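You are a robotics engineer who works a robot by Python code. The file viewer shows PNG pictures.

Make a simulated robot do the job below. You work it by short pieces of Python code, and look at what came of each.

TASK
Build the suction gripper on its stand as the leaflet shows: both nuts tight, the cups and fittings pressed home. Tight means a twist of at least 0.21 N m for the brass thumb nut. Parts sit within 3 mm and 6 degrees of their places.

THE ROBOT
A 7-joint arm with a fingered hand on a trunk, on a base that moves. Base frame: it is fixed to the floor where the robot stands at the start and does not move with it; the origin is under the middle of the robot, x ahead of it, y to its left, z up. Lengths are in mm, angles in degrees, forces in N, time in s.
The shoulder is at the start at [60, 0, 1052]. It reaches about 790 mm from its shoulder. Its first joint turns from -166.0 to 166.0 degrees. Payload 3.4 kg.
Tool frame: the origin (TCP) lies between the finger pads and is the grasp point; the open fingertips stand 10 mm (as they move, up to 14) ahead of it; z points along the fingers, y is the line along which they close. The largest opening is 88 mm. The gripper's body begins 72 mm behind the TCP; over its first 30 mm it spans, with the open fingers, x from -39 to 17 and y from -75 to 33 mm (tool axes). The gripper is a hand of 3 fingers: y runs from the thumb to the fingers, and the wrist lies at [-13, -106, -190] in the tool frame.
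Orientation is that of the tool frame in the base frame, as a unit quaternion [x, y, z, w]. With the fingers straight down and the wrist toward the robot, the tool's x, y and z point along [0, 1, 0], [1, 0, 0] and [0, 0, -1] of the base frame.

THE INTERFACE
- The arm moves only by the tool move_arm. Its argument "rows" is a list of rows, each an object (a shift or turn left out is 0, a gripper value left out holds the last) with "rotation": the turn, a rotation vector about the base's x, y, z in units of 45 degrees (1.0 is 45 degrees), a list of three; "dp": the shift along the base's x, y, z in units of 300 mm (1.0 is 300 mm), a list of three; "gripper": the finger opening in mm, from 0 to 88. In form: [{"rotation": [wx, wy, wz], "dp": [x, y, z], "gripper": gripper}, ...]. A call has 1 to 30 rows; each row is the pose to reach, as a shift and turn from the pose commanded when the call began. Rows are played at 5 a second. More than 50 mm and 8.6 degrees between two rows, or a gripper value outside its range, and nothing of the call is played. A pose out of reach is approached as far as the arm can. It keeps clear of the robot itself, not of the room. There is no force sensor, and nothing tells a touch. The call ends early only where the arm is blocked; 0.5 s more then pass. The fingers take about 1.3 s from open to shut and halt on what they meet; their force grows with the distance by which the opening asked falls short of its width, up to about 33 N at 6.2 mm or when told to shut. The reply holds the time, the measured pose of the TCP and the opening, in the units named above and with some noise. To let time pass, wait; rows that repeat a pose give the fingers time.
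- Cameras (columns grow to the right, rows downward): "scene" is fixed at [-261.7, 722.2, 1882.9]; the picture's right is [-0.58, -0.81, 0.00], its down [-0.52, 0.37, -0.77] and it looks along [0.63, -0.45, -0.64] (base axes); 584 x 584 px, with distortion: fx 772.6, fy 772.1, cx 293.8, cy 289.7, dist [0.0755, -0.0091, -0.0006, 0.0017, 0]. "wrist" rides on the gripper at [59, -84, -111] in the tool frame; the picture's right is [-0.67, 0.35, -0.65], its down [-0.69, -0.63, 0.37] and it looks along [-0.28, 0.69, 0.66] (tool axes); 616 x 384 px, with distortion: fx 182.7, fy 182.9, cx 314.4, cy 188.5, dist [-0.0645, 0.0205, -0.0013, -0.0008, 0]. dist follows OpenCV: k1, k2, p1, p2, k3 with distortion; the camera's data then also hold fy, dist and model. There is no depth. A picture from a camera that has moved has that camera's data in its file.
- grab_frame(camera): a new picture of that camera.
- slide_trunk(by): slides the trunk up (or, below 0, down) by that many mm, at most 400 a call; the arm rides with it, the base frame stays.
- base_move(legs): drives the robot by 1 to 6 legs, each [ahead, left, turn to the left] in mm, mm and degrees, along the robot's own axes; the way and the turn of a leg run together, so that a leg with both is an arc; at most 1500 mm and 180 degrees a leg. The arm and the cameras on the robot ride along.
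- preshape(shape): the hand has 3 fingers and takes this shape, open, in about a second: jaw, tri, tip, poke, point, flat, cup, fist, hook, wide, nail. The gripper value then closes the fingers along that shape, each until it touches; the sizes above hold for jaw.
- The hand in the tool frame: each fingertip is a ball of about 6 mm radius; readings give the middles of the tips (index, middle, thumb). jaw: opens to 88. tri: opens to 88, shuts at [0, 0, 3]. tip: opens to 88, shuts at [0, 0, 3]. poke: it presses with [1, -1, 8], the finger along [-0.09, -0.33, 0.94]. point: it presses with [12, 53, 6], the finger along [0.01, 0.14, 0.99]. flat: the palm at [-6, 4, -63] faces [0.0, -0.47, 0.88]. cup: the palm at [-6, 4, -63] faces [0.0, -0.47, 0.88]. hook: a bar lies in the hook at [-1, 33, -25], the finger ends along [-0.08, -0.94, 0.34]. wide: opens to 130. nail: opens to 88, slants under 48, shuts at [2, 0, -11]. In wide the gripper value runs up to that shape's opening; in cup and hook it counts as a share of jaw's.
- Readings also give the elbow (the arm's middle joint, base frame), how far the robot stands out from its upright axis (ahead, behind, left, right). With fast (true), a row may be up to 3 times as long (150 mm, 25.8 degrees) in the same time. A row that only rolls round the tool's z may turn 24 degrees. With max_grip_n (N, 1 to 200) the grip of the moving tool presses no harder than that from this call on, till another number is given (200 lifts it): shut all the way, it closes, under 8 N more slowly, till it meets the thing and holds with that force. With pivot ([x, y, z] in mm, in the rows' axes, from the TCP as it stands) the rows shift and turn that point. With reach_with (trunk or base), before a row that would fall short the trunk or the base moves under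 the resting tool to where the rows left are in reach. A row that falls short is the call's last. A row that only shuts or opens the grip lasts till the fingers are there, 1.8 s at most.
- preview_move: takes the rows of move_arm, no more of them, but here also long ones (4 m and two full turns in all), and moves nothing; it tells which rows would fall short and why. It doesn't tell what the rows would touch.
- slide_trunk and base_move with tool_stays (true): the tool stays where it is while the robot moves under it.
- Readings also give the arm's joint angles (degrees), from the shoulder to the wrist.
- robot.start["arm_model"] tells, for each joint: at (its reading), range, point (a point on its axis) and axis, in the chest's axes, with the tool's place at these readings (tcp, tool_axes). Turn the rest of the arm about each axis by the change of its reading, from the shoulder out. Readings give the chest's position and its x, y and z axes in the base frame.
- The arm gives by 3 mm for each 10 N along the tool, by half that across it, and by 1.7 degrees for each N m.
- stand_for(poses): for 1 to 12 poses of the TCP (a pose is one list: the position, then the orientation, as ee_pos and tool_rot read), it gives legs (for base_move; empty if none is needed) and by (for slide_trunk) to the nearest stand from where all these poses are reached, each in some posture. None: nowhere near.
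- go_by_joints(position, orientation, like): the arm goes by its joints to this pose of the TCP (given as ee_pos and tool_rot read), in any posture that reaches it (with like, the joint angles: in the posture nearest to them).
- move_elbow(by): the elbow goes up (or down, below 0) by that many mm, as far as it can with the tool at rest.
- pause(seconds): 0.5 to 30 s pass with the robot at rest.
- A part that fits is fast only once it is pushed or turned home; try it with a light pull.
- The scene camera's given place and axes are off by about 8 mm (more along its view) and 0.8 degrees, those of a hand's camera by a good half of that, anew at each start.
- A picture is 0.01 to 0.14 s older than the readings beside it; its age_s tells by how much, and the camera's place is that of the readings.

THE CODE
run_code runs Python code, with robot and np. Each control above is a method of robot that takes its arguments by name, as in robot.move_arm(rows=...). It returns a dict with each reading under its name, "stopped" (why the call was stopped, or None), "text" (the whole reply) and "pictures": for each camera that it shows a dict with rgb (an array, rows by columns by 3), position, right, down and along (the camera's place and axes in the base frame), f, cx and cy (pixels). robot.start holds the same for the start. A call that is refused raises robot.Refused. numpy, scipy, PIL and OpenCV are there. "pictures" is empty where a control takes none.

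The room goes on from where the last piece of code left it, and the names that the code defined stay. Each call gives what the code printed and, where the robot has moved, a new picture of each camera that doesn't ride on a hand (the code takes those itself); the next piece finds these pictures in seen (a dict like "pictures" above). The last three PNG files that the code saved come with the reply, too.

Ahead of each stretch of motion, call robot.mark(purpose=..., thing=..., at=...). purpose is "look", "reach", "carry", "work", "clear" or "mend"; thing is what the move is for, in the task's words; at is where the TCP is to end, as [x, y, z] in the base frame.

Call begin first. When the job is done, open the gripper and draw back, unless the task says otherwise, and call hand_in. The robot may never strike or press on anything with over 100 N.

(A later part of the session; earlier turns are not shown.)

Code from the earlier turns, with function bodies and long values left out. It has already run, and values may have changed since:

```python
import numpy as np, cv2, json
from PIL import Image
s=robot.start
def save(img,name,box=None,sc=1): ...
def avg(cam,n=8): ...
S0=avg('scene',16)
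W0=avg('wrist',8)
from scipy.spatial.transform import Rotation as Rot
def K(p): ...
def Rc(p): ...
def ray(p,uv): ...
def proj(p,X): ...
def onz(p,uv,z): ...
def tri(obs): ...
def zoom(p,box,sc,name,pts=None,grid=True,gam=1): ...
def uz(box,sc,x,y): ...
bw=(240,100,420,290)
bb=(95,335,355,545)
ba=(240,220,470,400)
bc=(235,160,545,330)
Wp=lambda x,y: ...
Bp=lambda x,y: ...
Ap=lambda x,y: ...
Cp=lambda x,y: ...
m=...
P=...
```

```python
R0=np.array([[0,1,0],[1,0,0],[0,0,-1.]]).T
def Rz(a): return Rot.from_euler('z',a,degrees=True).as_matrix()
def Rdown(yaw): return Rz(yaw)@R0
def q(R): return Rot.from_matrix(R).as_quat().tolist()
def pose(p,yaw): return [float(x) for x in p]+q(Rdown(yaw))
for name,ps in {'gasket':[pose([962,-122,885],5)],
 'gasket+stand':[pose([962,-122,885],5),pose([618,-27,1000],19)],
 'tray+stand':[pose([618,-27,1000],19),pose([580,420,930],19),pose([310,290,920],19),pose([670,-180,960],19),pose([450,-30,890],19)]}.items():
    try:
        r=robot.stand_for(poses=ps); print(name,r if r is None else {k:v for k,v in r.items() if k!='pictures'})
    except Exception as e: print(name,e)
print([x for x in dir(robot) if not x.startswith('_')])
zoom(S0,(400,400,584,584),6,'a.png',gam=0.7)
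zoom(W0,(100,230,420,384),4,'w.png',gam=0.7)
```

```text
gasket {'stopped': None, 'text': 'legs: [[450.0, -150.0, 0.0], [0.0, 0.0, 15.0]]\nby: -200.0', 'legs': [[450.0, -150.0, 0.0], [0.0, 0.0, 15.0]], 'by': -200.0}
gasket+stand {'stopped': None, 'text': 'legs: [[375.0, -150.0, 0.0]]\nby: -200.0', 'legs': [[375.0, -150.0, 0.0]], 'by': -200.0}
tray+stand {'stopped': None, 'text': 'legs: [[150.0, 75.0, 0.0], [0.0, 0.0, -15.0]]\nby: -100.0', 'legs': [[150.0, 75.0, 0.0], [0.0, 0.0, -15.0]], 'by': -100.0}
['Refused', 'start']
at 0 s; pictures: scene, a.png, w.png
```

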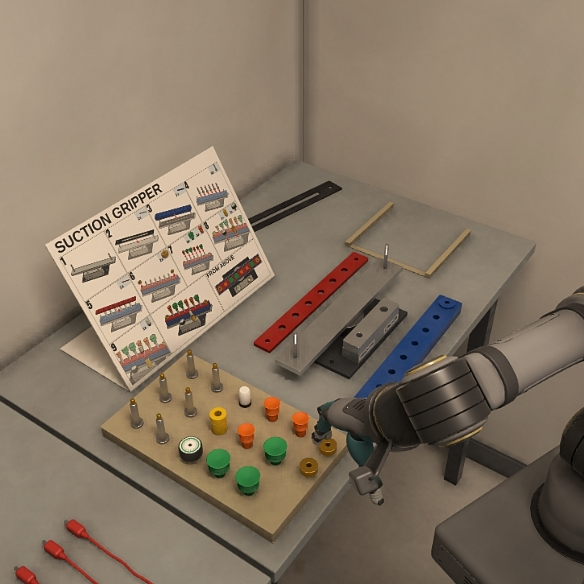

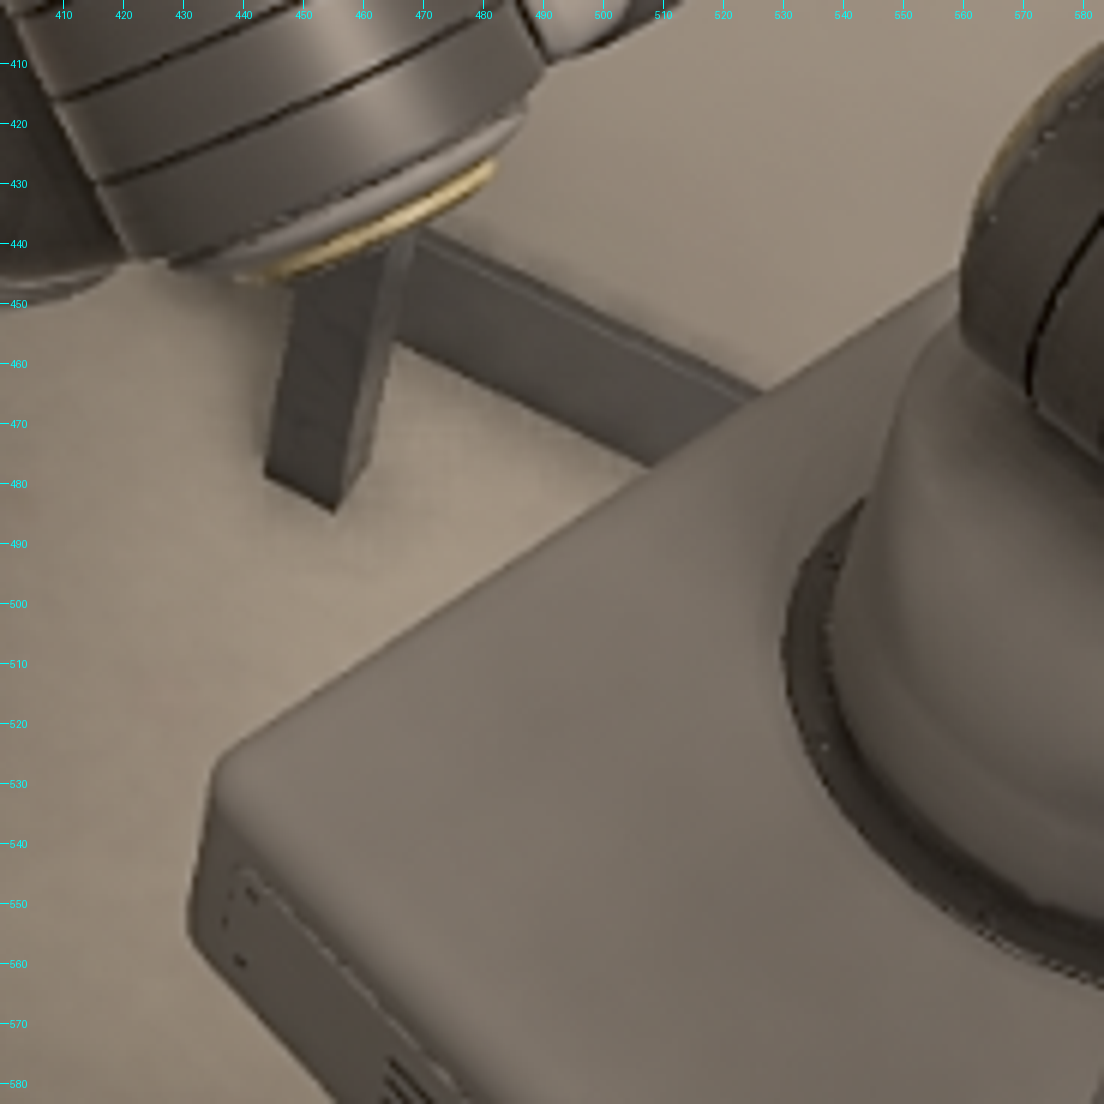

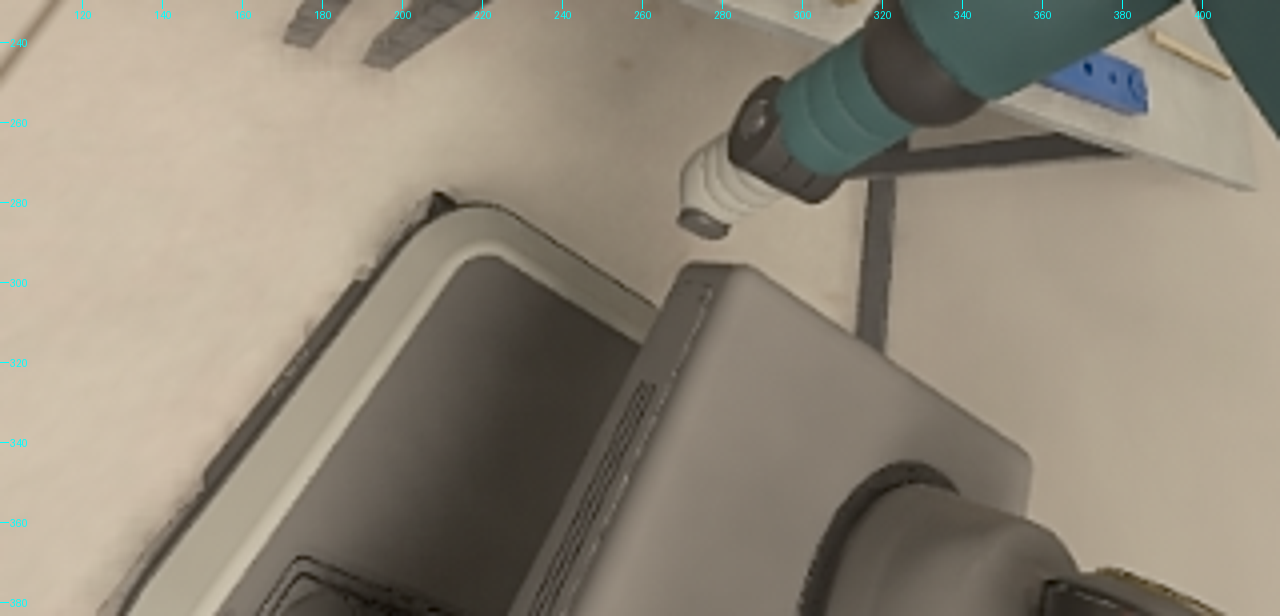

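```python
b1=(400,400,584,584); b2=(100,230,420,384)
print('plat top FL',tri([(S0,uz(b1,6,222,762)),(W0,uz(b2,4,745,266))]))
print('plat bot FL',tri([(S0,uz(b1,6,189,930)),(W0,uz(b2,4,682,268))]))
for z in (850,880,900): print(z,onz(W0,uz(b2,4,745,266),z),onz(W0,uz(b2,4,1032,458),z),onz(S0,uz(b1,6,222,762),z))
print('leg foot',onz(S0,uz(b1,6,335,513),0),onz(S0,uz(b1,6,265,474),0),onz(S0,uz(b1,6,371,462),0))
print('leg foot L',onz(W0,uz(b2,4,390,70),0),onz(W0,uz(b2,4,363,62),0),onz(W0,uz(b2,4,305,48),0))
for z in (800,850,880): print(z,onz(S0,Cp(1503,417),z),onz(S0,(273,571),z),onz(W0,Wp(1218,1238),z),onz(W0,(228.5,211),z))
```

```text
plat top FL (array([223.1,  76.2, 712.6]), [[-1.0, 1.9], [1.1, 0.2]])
plat bot FL (array([199.7, 112.5, 689.4]), [[-3.0, 2.9], [1.9, 1.0]])
850 [185.5 162.9 850. ] [ 187.6 -147.3  850. ] [167.7 148.4 850. ]
880 [177.6 180.9 880. ] [ 179.5 -108.6  880. ] [155.3 165.  880. ]
900 [172.3 192.9 900. ] [174.2 -82.8 900. ] [147.  176.2 900. ]
leg foot [ 589.5 -464.7    0. ] [ 625.3 -453.2    0. ] [ 600.8 -500.5   -0. ]
leg foot L [341.7 358.2   0. ] [329.5 394.8   0. ] [301.1 466.6   0. ]
800 [ 612.2 -600.7  800. ] [276.1 376.2 800. ] [ 675.9 -625.3  800. ] [287.8 407.1 800. ]
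850 [ 571.9 -539.6  850. ] [251.3 392.2 850. ] [ 615.  -519.5  850. ] [265.7 409.7 850. ]
880 [ 547.7 -503.   880. ] [236.4 401.8 880. ] [ 578.4 -455.9  880. ] [252.5 411.3 880. ]
at 0 s; pictures: none, as the robot has not moved
```

```python
class St: pass
G=St(); G.p=np.array(s['ee_pos'],float); G.R=Rot.from_quat(s['tool_rot']).as_matrix(); G.g=88; G.last=s
G.R=Rdown(0)
def meas(r): return np.array(r['ee_pos'],float),Rot.from_quat(r['tool_rot']).as_matrix()
def rv(R): return np.degrees(Rot.from_matrix(R).as_rotvec())
def rep(r,full=False):
    p,R=meas(r); G.last=r
    print('t',r['t'],'pos',p,'err',p-G.p,'rerr',np.round(rv(R@G.R.T),2).tolist(),'w',r['width'],'stop',r['stopped'])
    if full: print('  J',r['joint angles'],'elb',r['elbow'],'base',r['robot x, y, heading'],'chest',r['chest position'],'tips',r['fingertips'])
def mkrows(wps,step=40,astep=7.5,ease=True):
    # wps: list of (p,R,g) ; piecewise path with eased start and end
    pts=[(G.p,G.R,G.g)]+[(np.array(p,float),G.R if R is None else R,g) for p,R,g in wps]
    for i in range(1,len(pts)):
        if pts[i][2] is None: pts[i]=(pts[i][0],pts[i][1],pts[i-1][2])
    out=[]
    for i in range(1,len(pts)):
        a,b=pts[i-1],pts[i]; w=Rot.from_matrix(b[1]@a[1].T).as_rotvec()
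        st=step[i-1] if isinstance(step,(list,tuple)) else step
        n=max(1,int(np.ceil(max(np.linalg.norm(b[0]-a[0])/st,np.degrees(np.linalg.norm(w))/astep)-1e-6)))
        for k in range(1,n+1):
            t=k/n; out.append((a[0]+t*(b[0]-a[0]),Rot.from_rotvec(w*t).as_matrix()@a[1],a[2]+t*(b[2]-a[2])))
    return out
def torows(out,grip=True):
    rows=[]
    for p,R,g in out:
        d={'dp':((p-G.p)/300).tolist(),'rotation':(rv(R@G.R.T)/45).tolist()}
        if grip: d['gripper']=float(g)
        rows.append(d)
    return rows
def play(out,full=False,quiet=False,**kw):
    r=None
    for i in range(0,len(out),30):
        ch=out[i:i+30]
        r=robot.move_arm(rows=torows(ch),**kw)
        G.p,G.R,G.g=ch[-1]; G.last=r
        if r['stopped']: print(r['text']); break
    if not quiet or r['stopped']: rep(r,full)
    return r
def go(wps,step=40,astep=7.5,**kw): return play(mkrows(wps,step,astep),**kw)
def prev(wps,step=50,astep=8.5):
    o=mkrows(wps,step,astep); 
    if len(o)>30: o=[o[int(round(i))] for i in np.linspace(0,len(o)-1,30)]
    print(robot.preview_move(rows=torows(o))['text'])
V={'S0':S0,'W0':W0}
W0['tp'],W0['tR']=meas(s)
def shot(name,n=6):
    fr=[robot.grab_frame(camera='wrist') for _ in range(n)]
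    ps=[f['pictures']['wrist'] for f in fr]
    p=dict(ps[-1]); p['rgb']=np.mean([f['rgb'].astype(np.float32) for f in ps],0)
    for k in('position','right','down','along'): p[k]=np.mean([f[k] for f in ps],0)
    p['spread']=np.std([f['position'] for f in ps],0)
    p['tp'],p['tR']=meas(G.last); p['cp'],p['cR']=G.p.copy(),G.R.copy()
    V[name]=p; return p
def sshot(name,n=8):
    V[name]=avg('scene',n); V[name]['tp'],V[name]['tR']=meas(G.last); return V[name]
prev([([400,250,1110],Rdown(5),None),([560,-20,1090],Rdown(5),None)])
robot.mark(purpose='reach',thing='black gasket',at=[560,-20,1090])
r=go([([400,250,1110],Rdown(5),None)],full=True)
print(r['text'])
W1=shot('W1'); S1=sshot('S1'); print(W1['spread'], robot.grab_frame(camera='wrist').keys())
zoom(W1,(0,0,616,384),2.5,'w.png')
```

```text
every row is in reach
fingertips at the last pose, as now bent (base frame): [[609.0, -12.0, 1089.0], [612.0, -26.0, 1088.0], [511.0, -26.0, 1090.0]]
t 2.2 pos [ 399.5  248.4 1110.2] err [-0.5 -1.6  0.2] rerr [-0.16, -0.01, -0.06] w 87.4 stop None
  J [-67.1, -4.6, -22.1, 103.0, -30.1, 55.2, 51.3] elb [76.3, 4.0, 1311.4] base [3.0, 1.7, -0.0] chest [-0.7, 1.3, 1051.5] tips [[5.3, 49.1, 1.4], [-8.4, 50.0, 2.9], [-0.2, -49.3, 0.8]]
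t: 2.2
ee_pos: [399.5, 248.4, 1110.2]
tool_rot: [0.676, 0.737, -0.001, 0.001]
width: 87.4
shape: jaw
fingertips: [[5.3, 49.1, 1.4], [-8.4, 50.0, 2.9], [-0.2, -49.3, 0.8]]
joint angles: [-67.1, -4.6, -22.1, 103.0, -30.1, 55.2, 51.3]
elbow: [76.3, 4.0, 1311.4]
joints allow a turn about the tool's z of: [90.0, -140.0]
trunk travel left (down, up): [-525.0, 65.0]
robot x, y, heading: [3.0, 1.7, -0.0]
stands out: [464.0, 245.0, 316.0, 237.0]
chest position: [-0.7, 1.3, 1051.5]
chest axes: [[1.0, 0.0, 0.0006], [0.0, 1.0, -0.0008], [-0.0006, 0.0008, 1.0]]
[0. 0. 0.] dict_keys(['stopped', 'text', 'taken', 'pictures'])
at 2 s; pictures: scene, w.png
```

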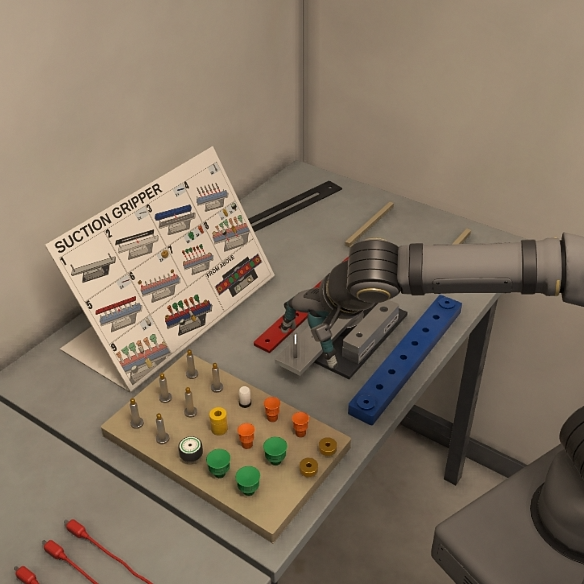

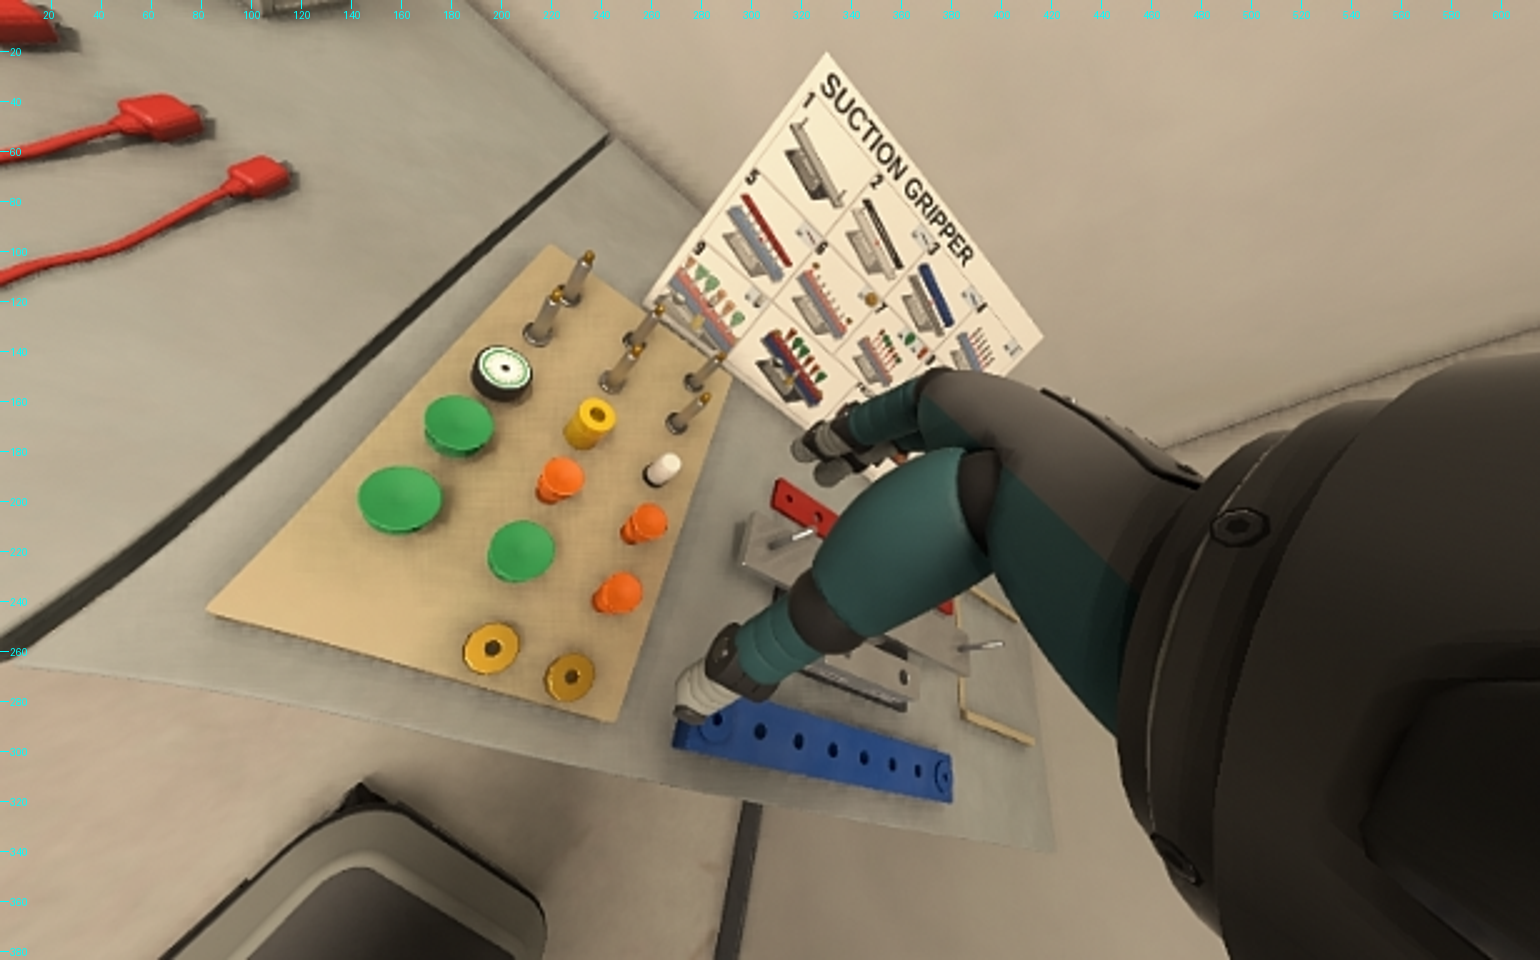

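```python
robot.mark(purpose='reach',thing='black gasket',at=[590,-190,1070])
r=go([([510,20,1085],Rdown(5),None)],full=True)
W2=shot('W2'); S2=sshot('S2')
r=go([([590,-190,1070],Rdown(5),None)],full=True)
W3=shot('W3'); S3=sshot('S3')
zoom(W2,(0,0,616,384),2.5,'w.png');zoom(W3,(0,0,616,384),2.5,'w2.png')
```

```text
t 4.1 pos [ 509.7   21.1 1085.2] err [-0.3  1.1  0.2] rerr [-0.08, -0.08, -0.06] w 87.4 stop None
  J [-59.8, 0.6, -60.3, 102.7, 5.6, 40.4, -8.4] elb [93.5, 1.5, 1311.6] base [3.0, 1.7, -0.0] chest [0.6, -1.1, 1051.1] tips [[5.3, 49.1, 1.4], [-8.4, 50.0, 2.9], [-0.2, -49.3, 0.8]]
t 6.0 pos [ 589.1 -190.  1073.1] err [-0.9  0.   3.1] rerr [-0.08, 0.08, -0.06] w 87.4 stop None
  J [-1.9, 38.1, -48.6, 64.6, 56.2, 63.7, -53.0] elb [234.7, -18.5, 1243.1] base [3.0, 1.7, -0.0] chest [0.9, -1.4, 1051.1] tips [[5.3, 49.1, 1.4], [-8.4, 50.0, 2.9], [-0.2, -49.3, 0.8]]
at 6 s; pictures: scene, w.png, w2.png
```

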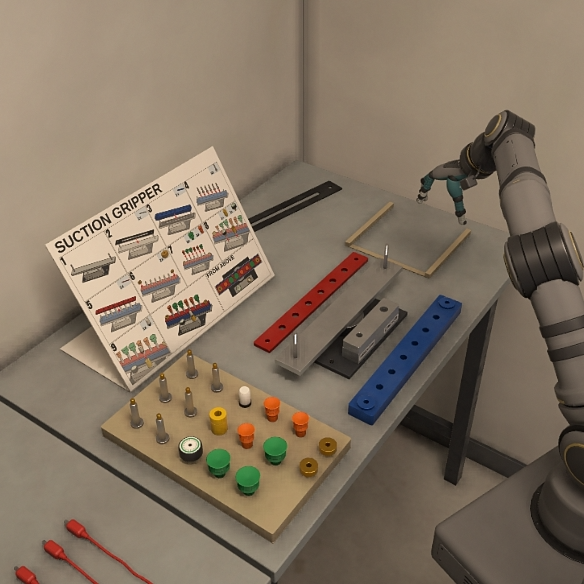

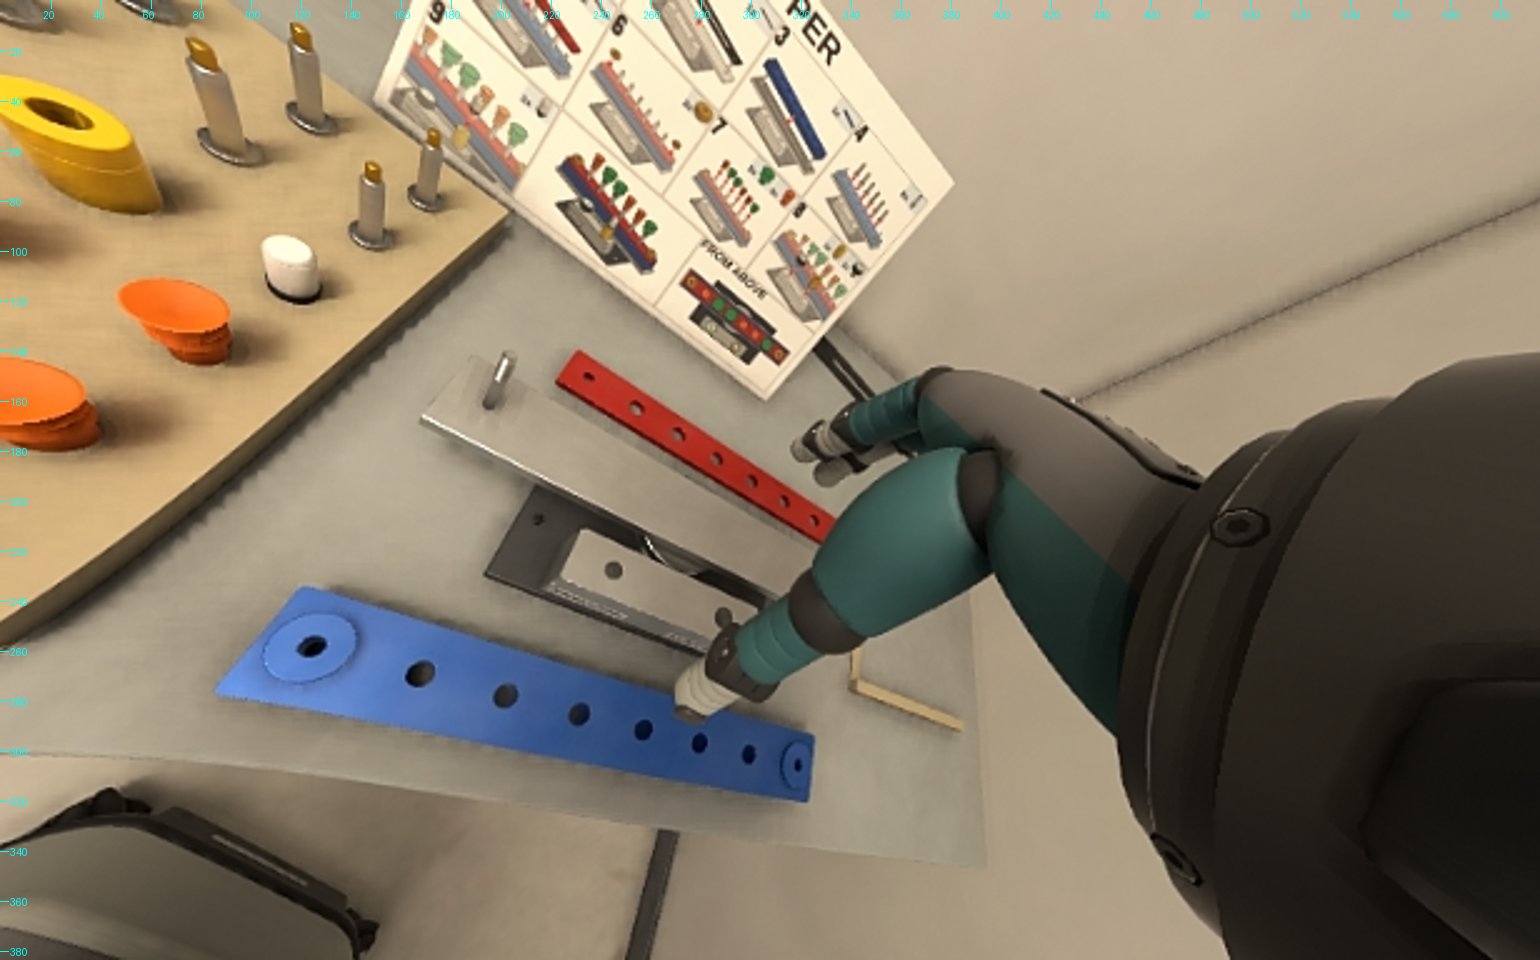

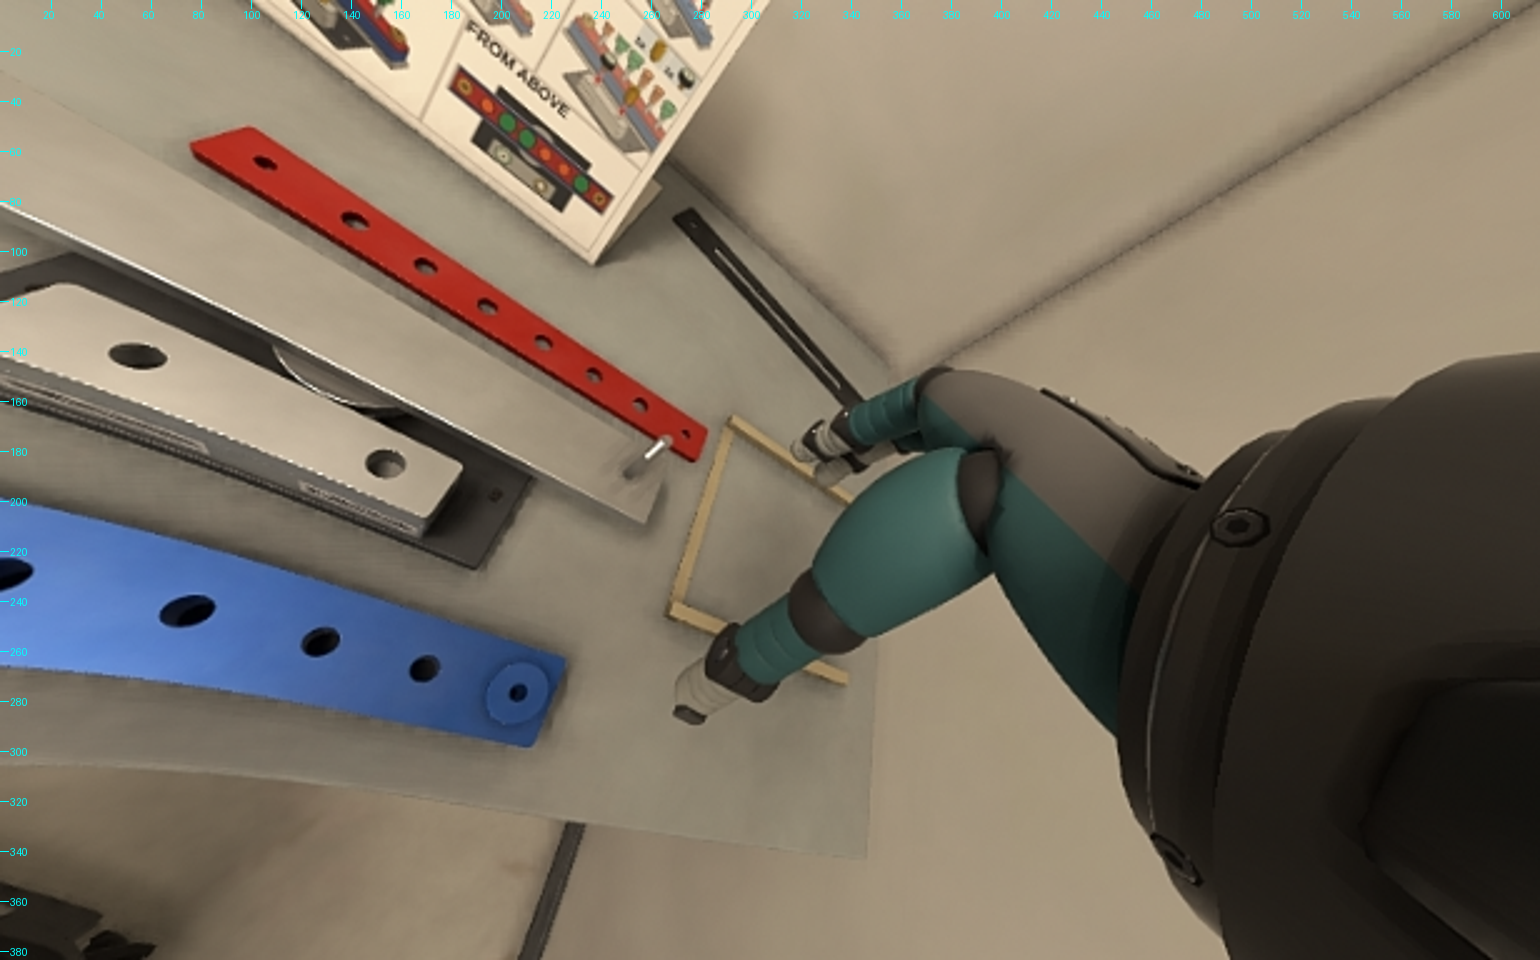

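```python
zoom(S3,(240,230,480,430),6,'a.png')
zoom(W2,(80,120,340,330),6,'w.png')
zoom(W3,(20,30,320,310),5,'w2.png')
```

```text
at 6 s; pictures: a.png, w.png, w2.png
```

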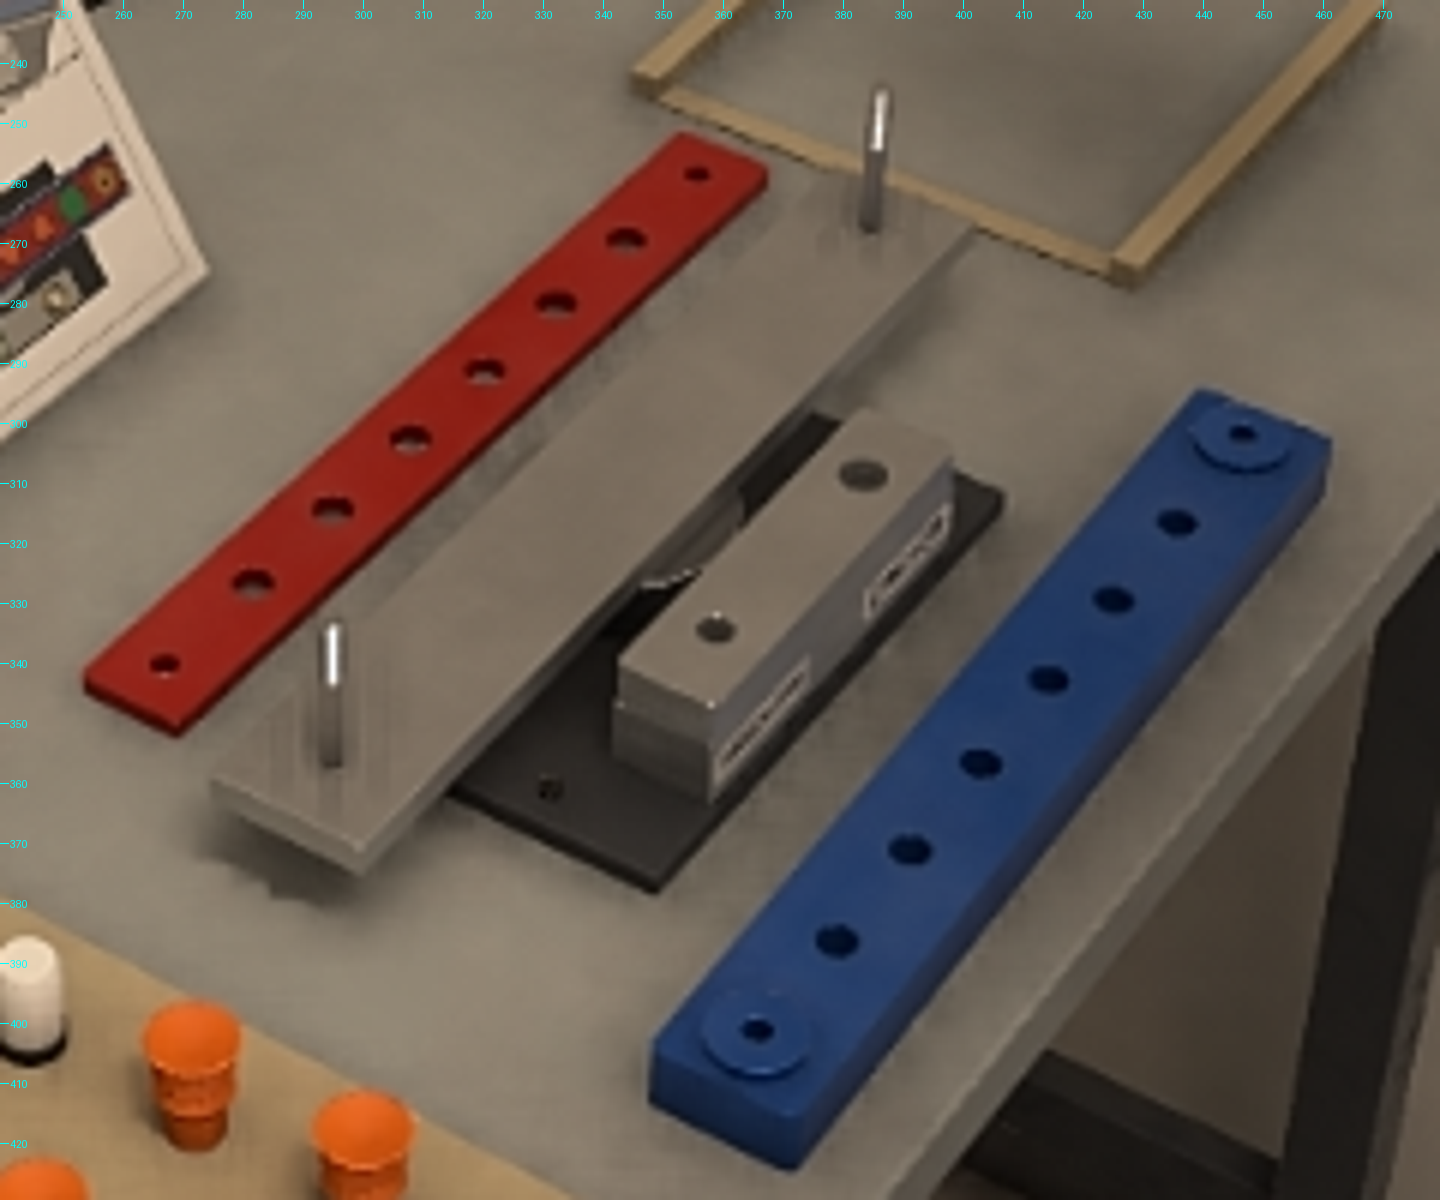

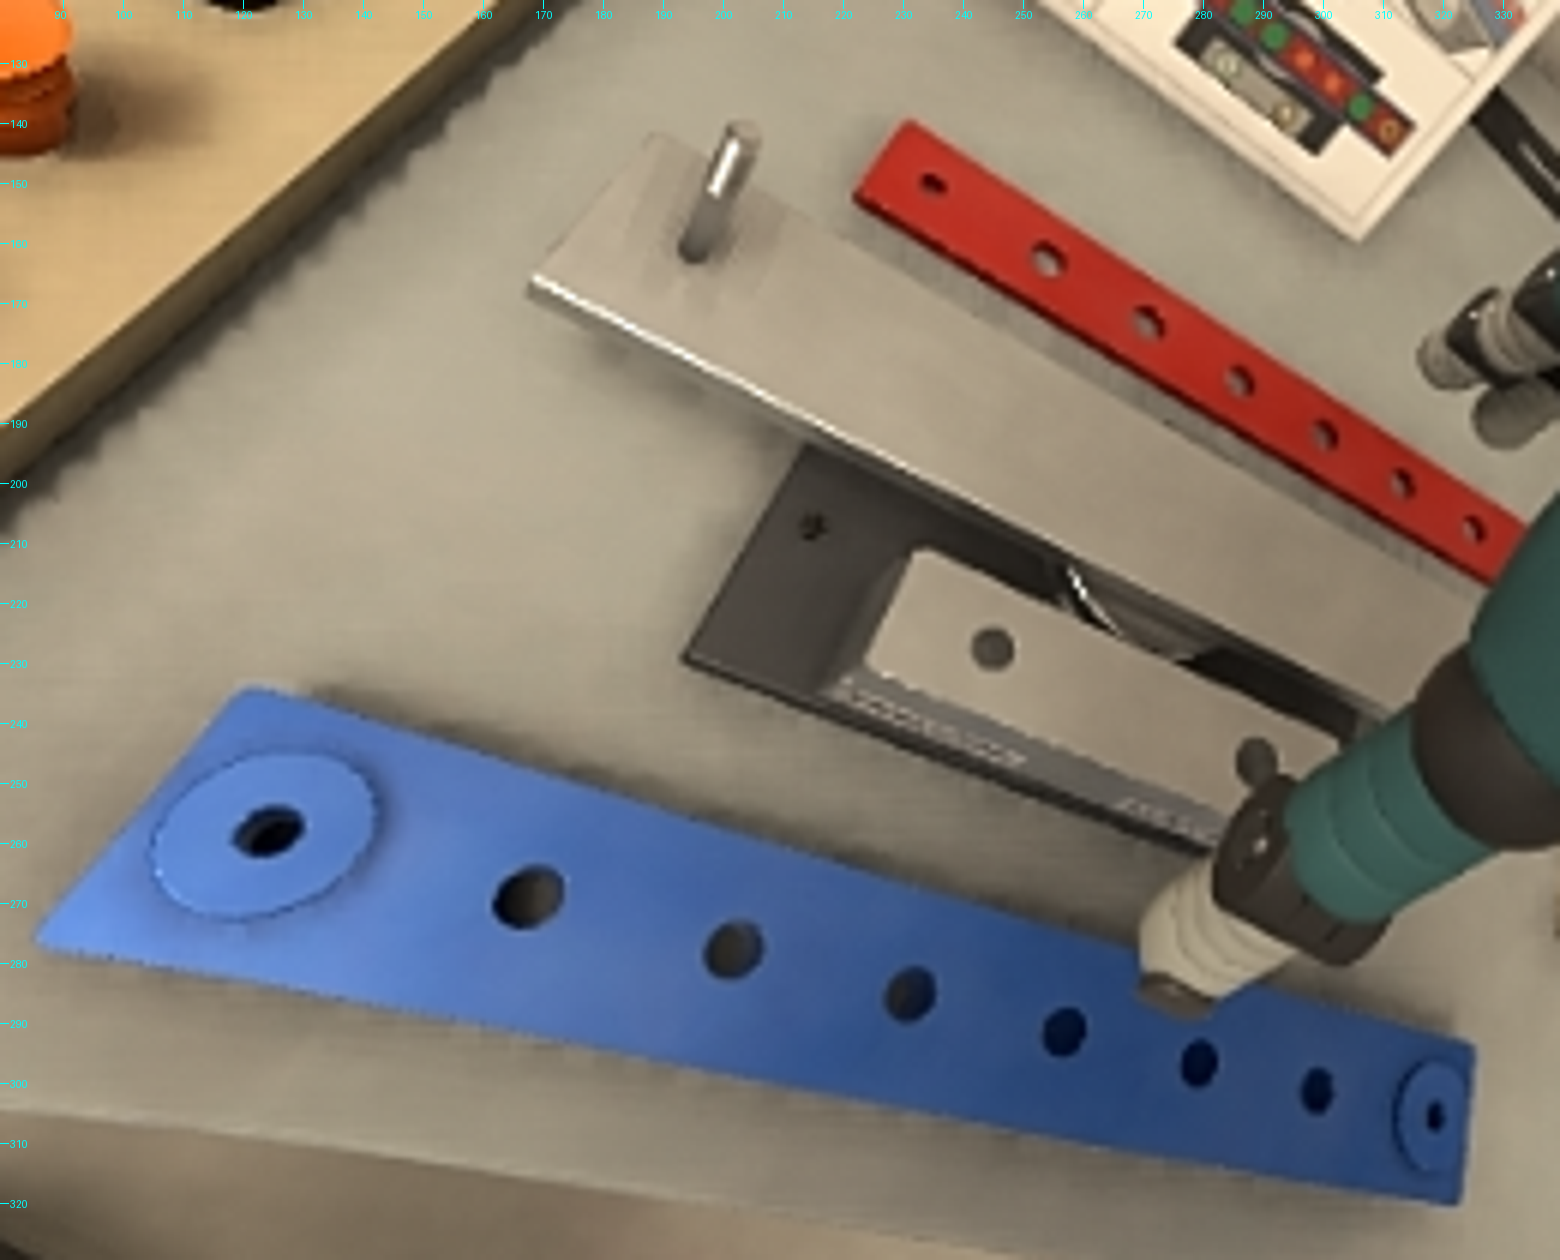

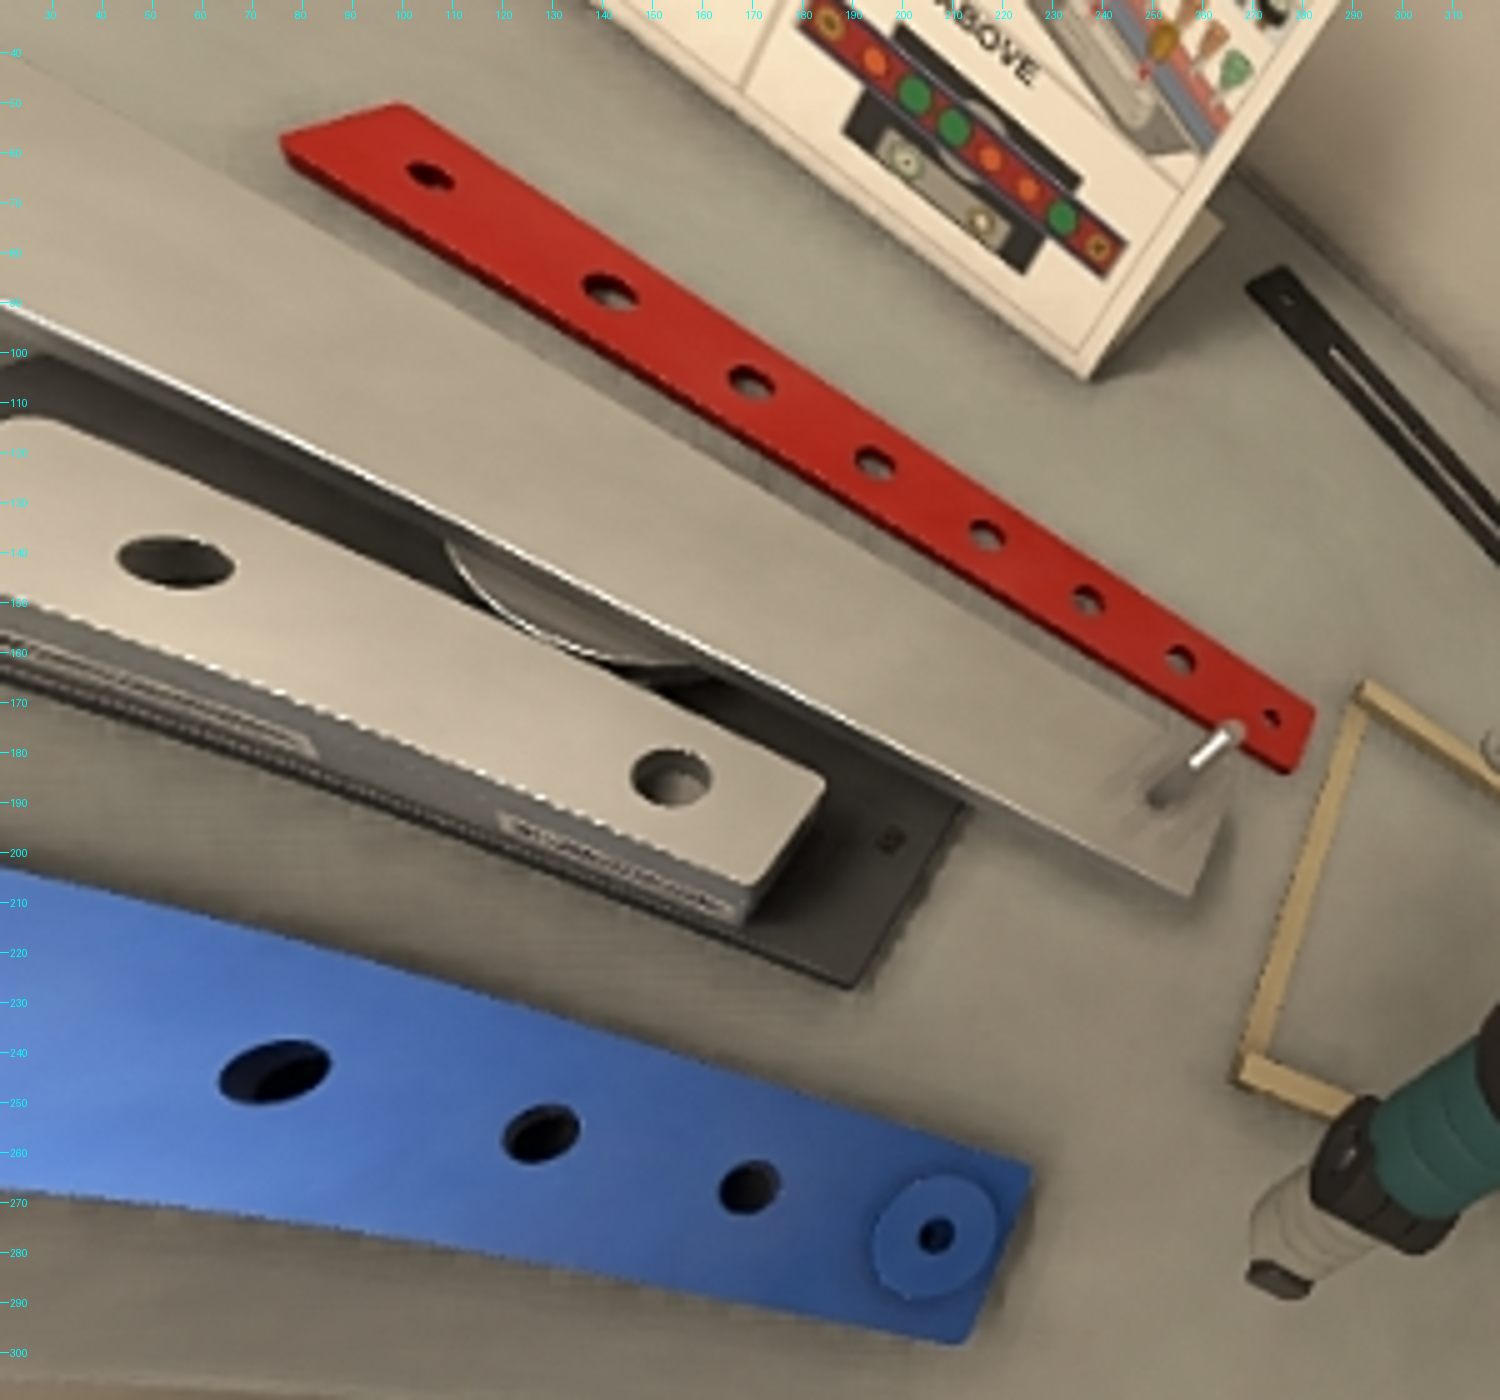

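```python
zoom(W1,(75,90,305,295),7,'a.png')
zoom(W1,(255,180,430,345),8,'w.png')
zoom(W2,(0,0,220,190),7,'w2.png')
```

```text
at 6 s; pictures: a.png, w.png, w2.png
```

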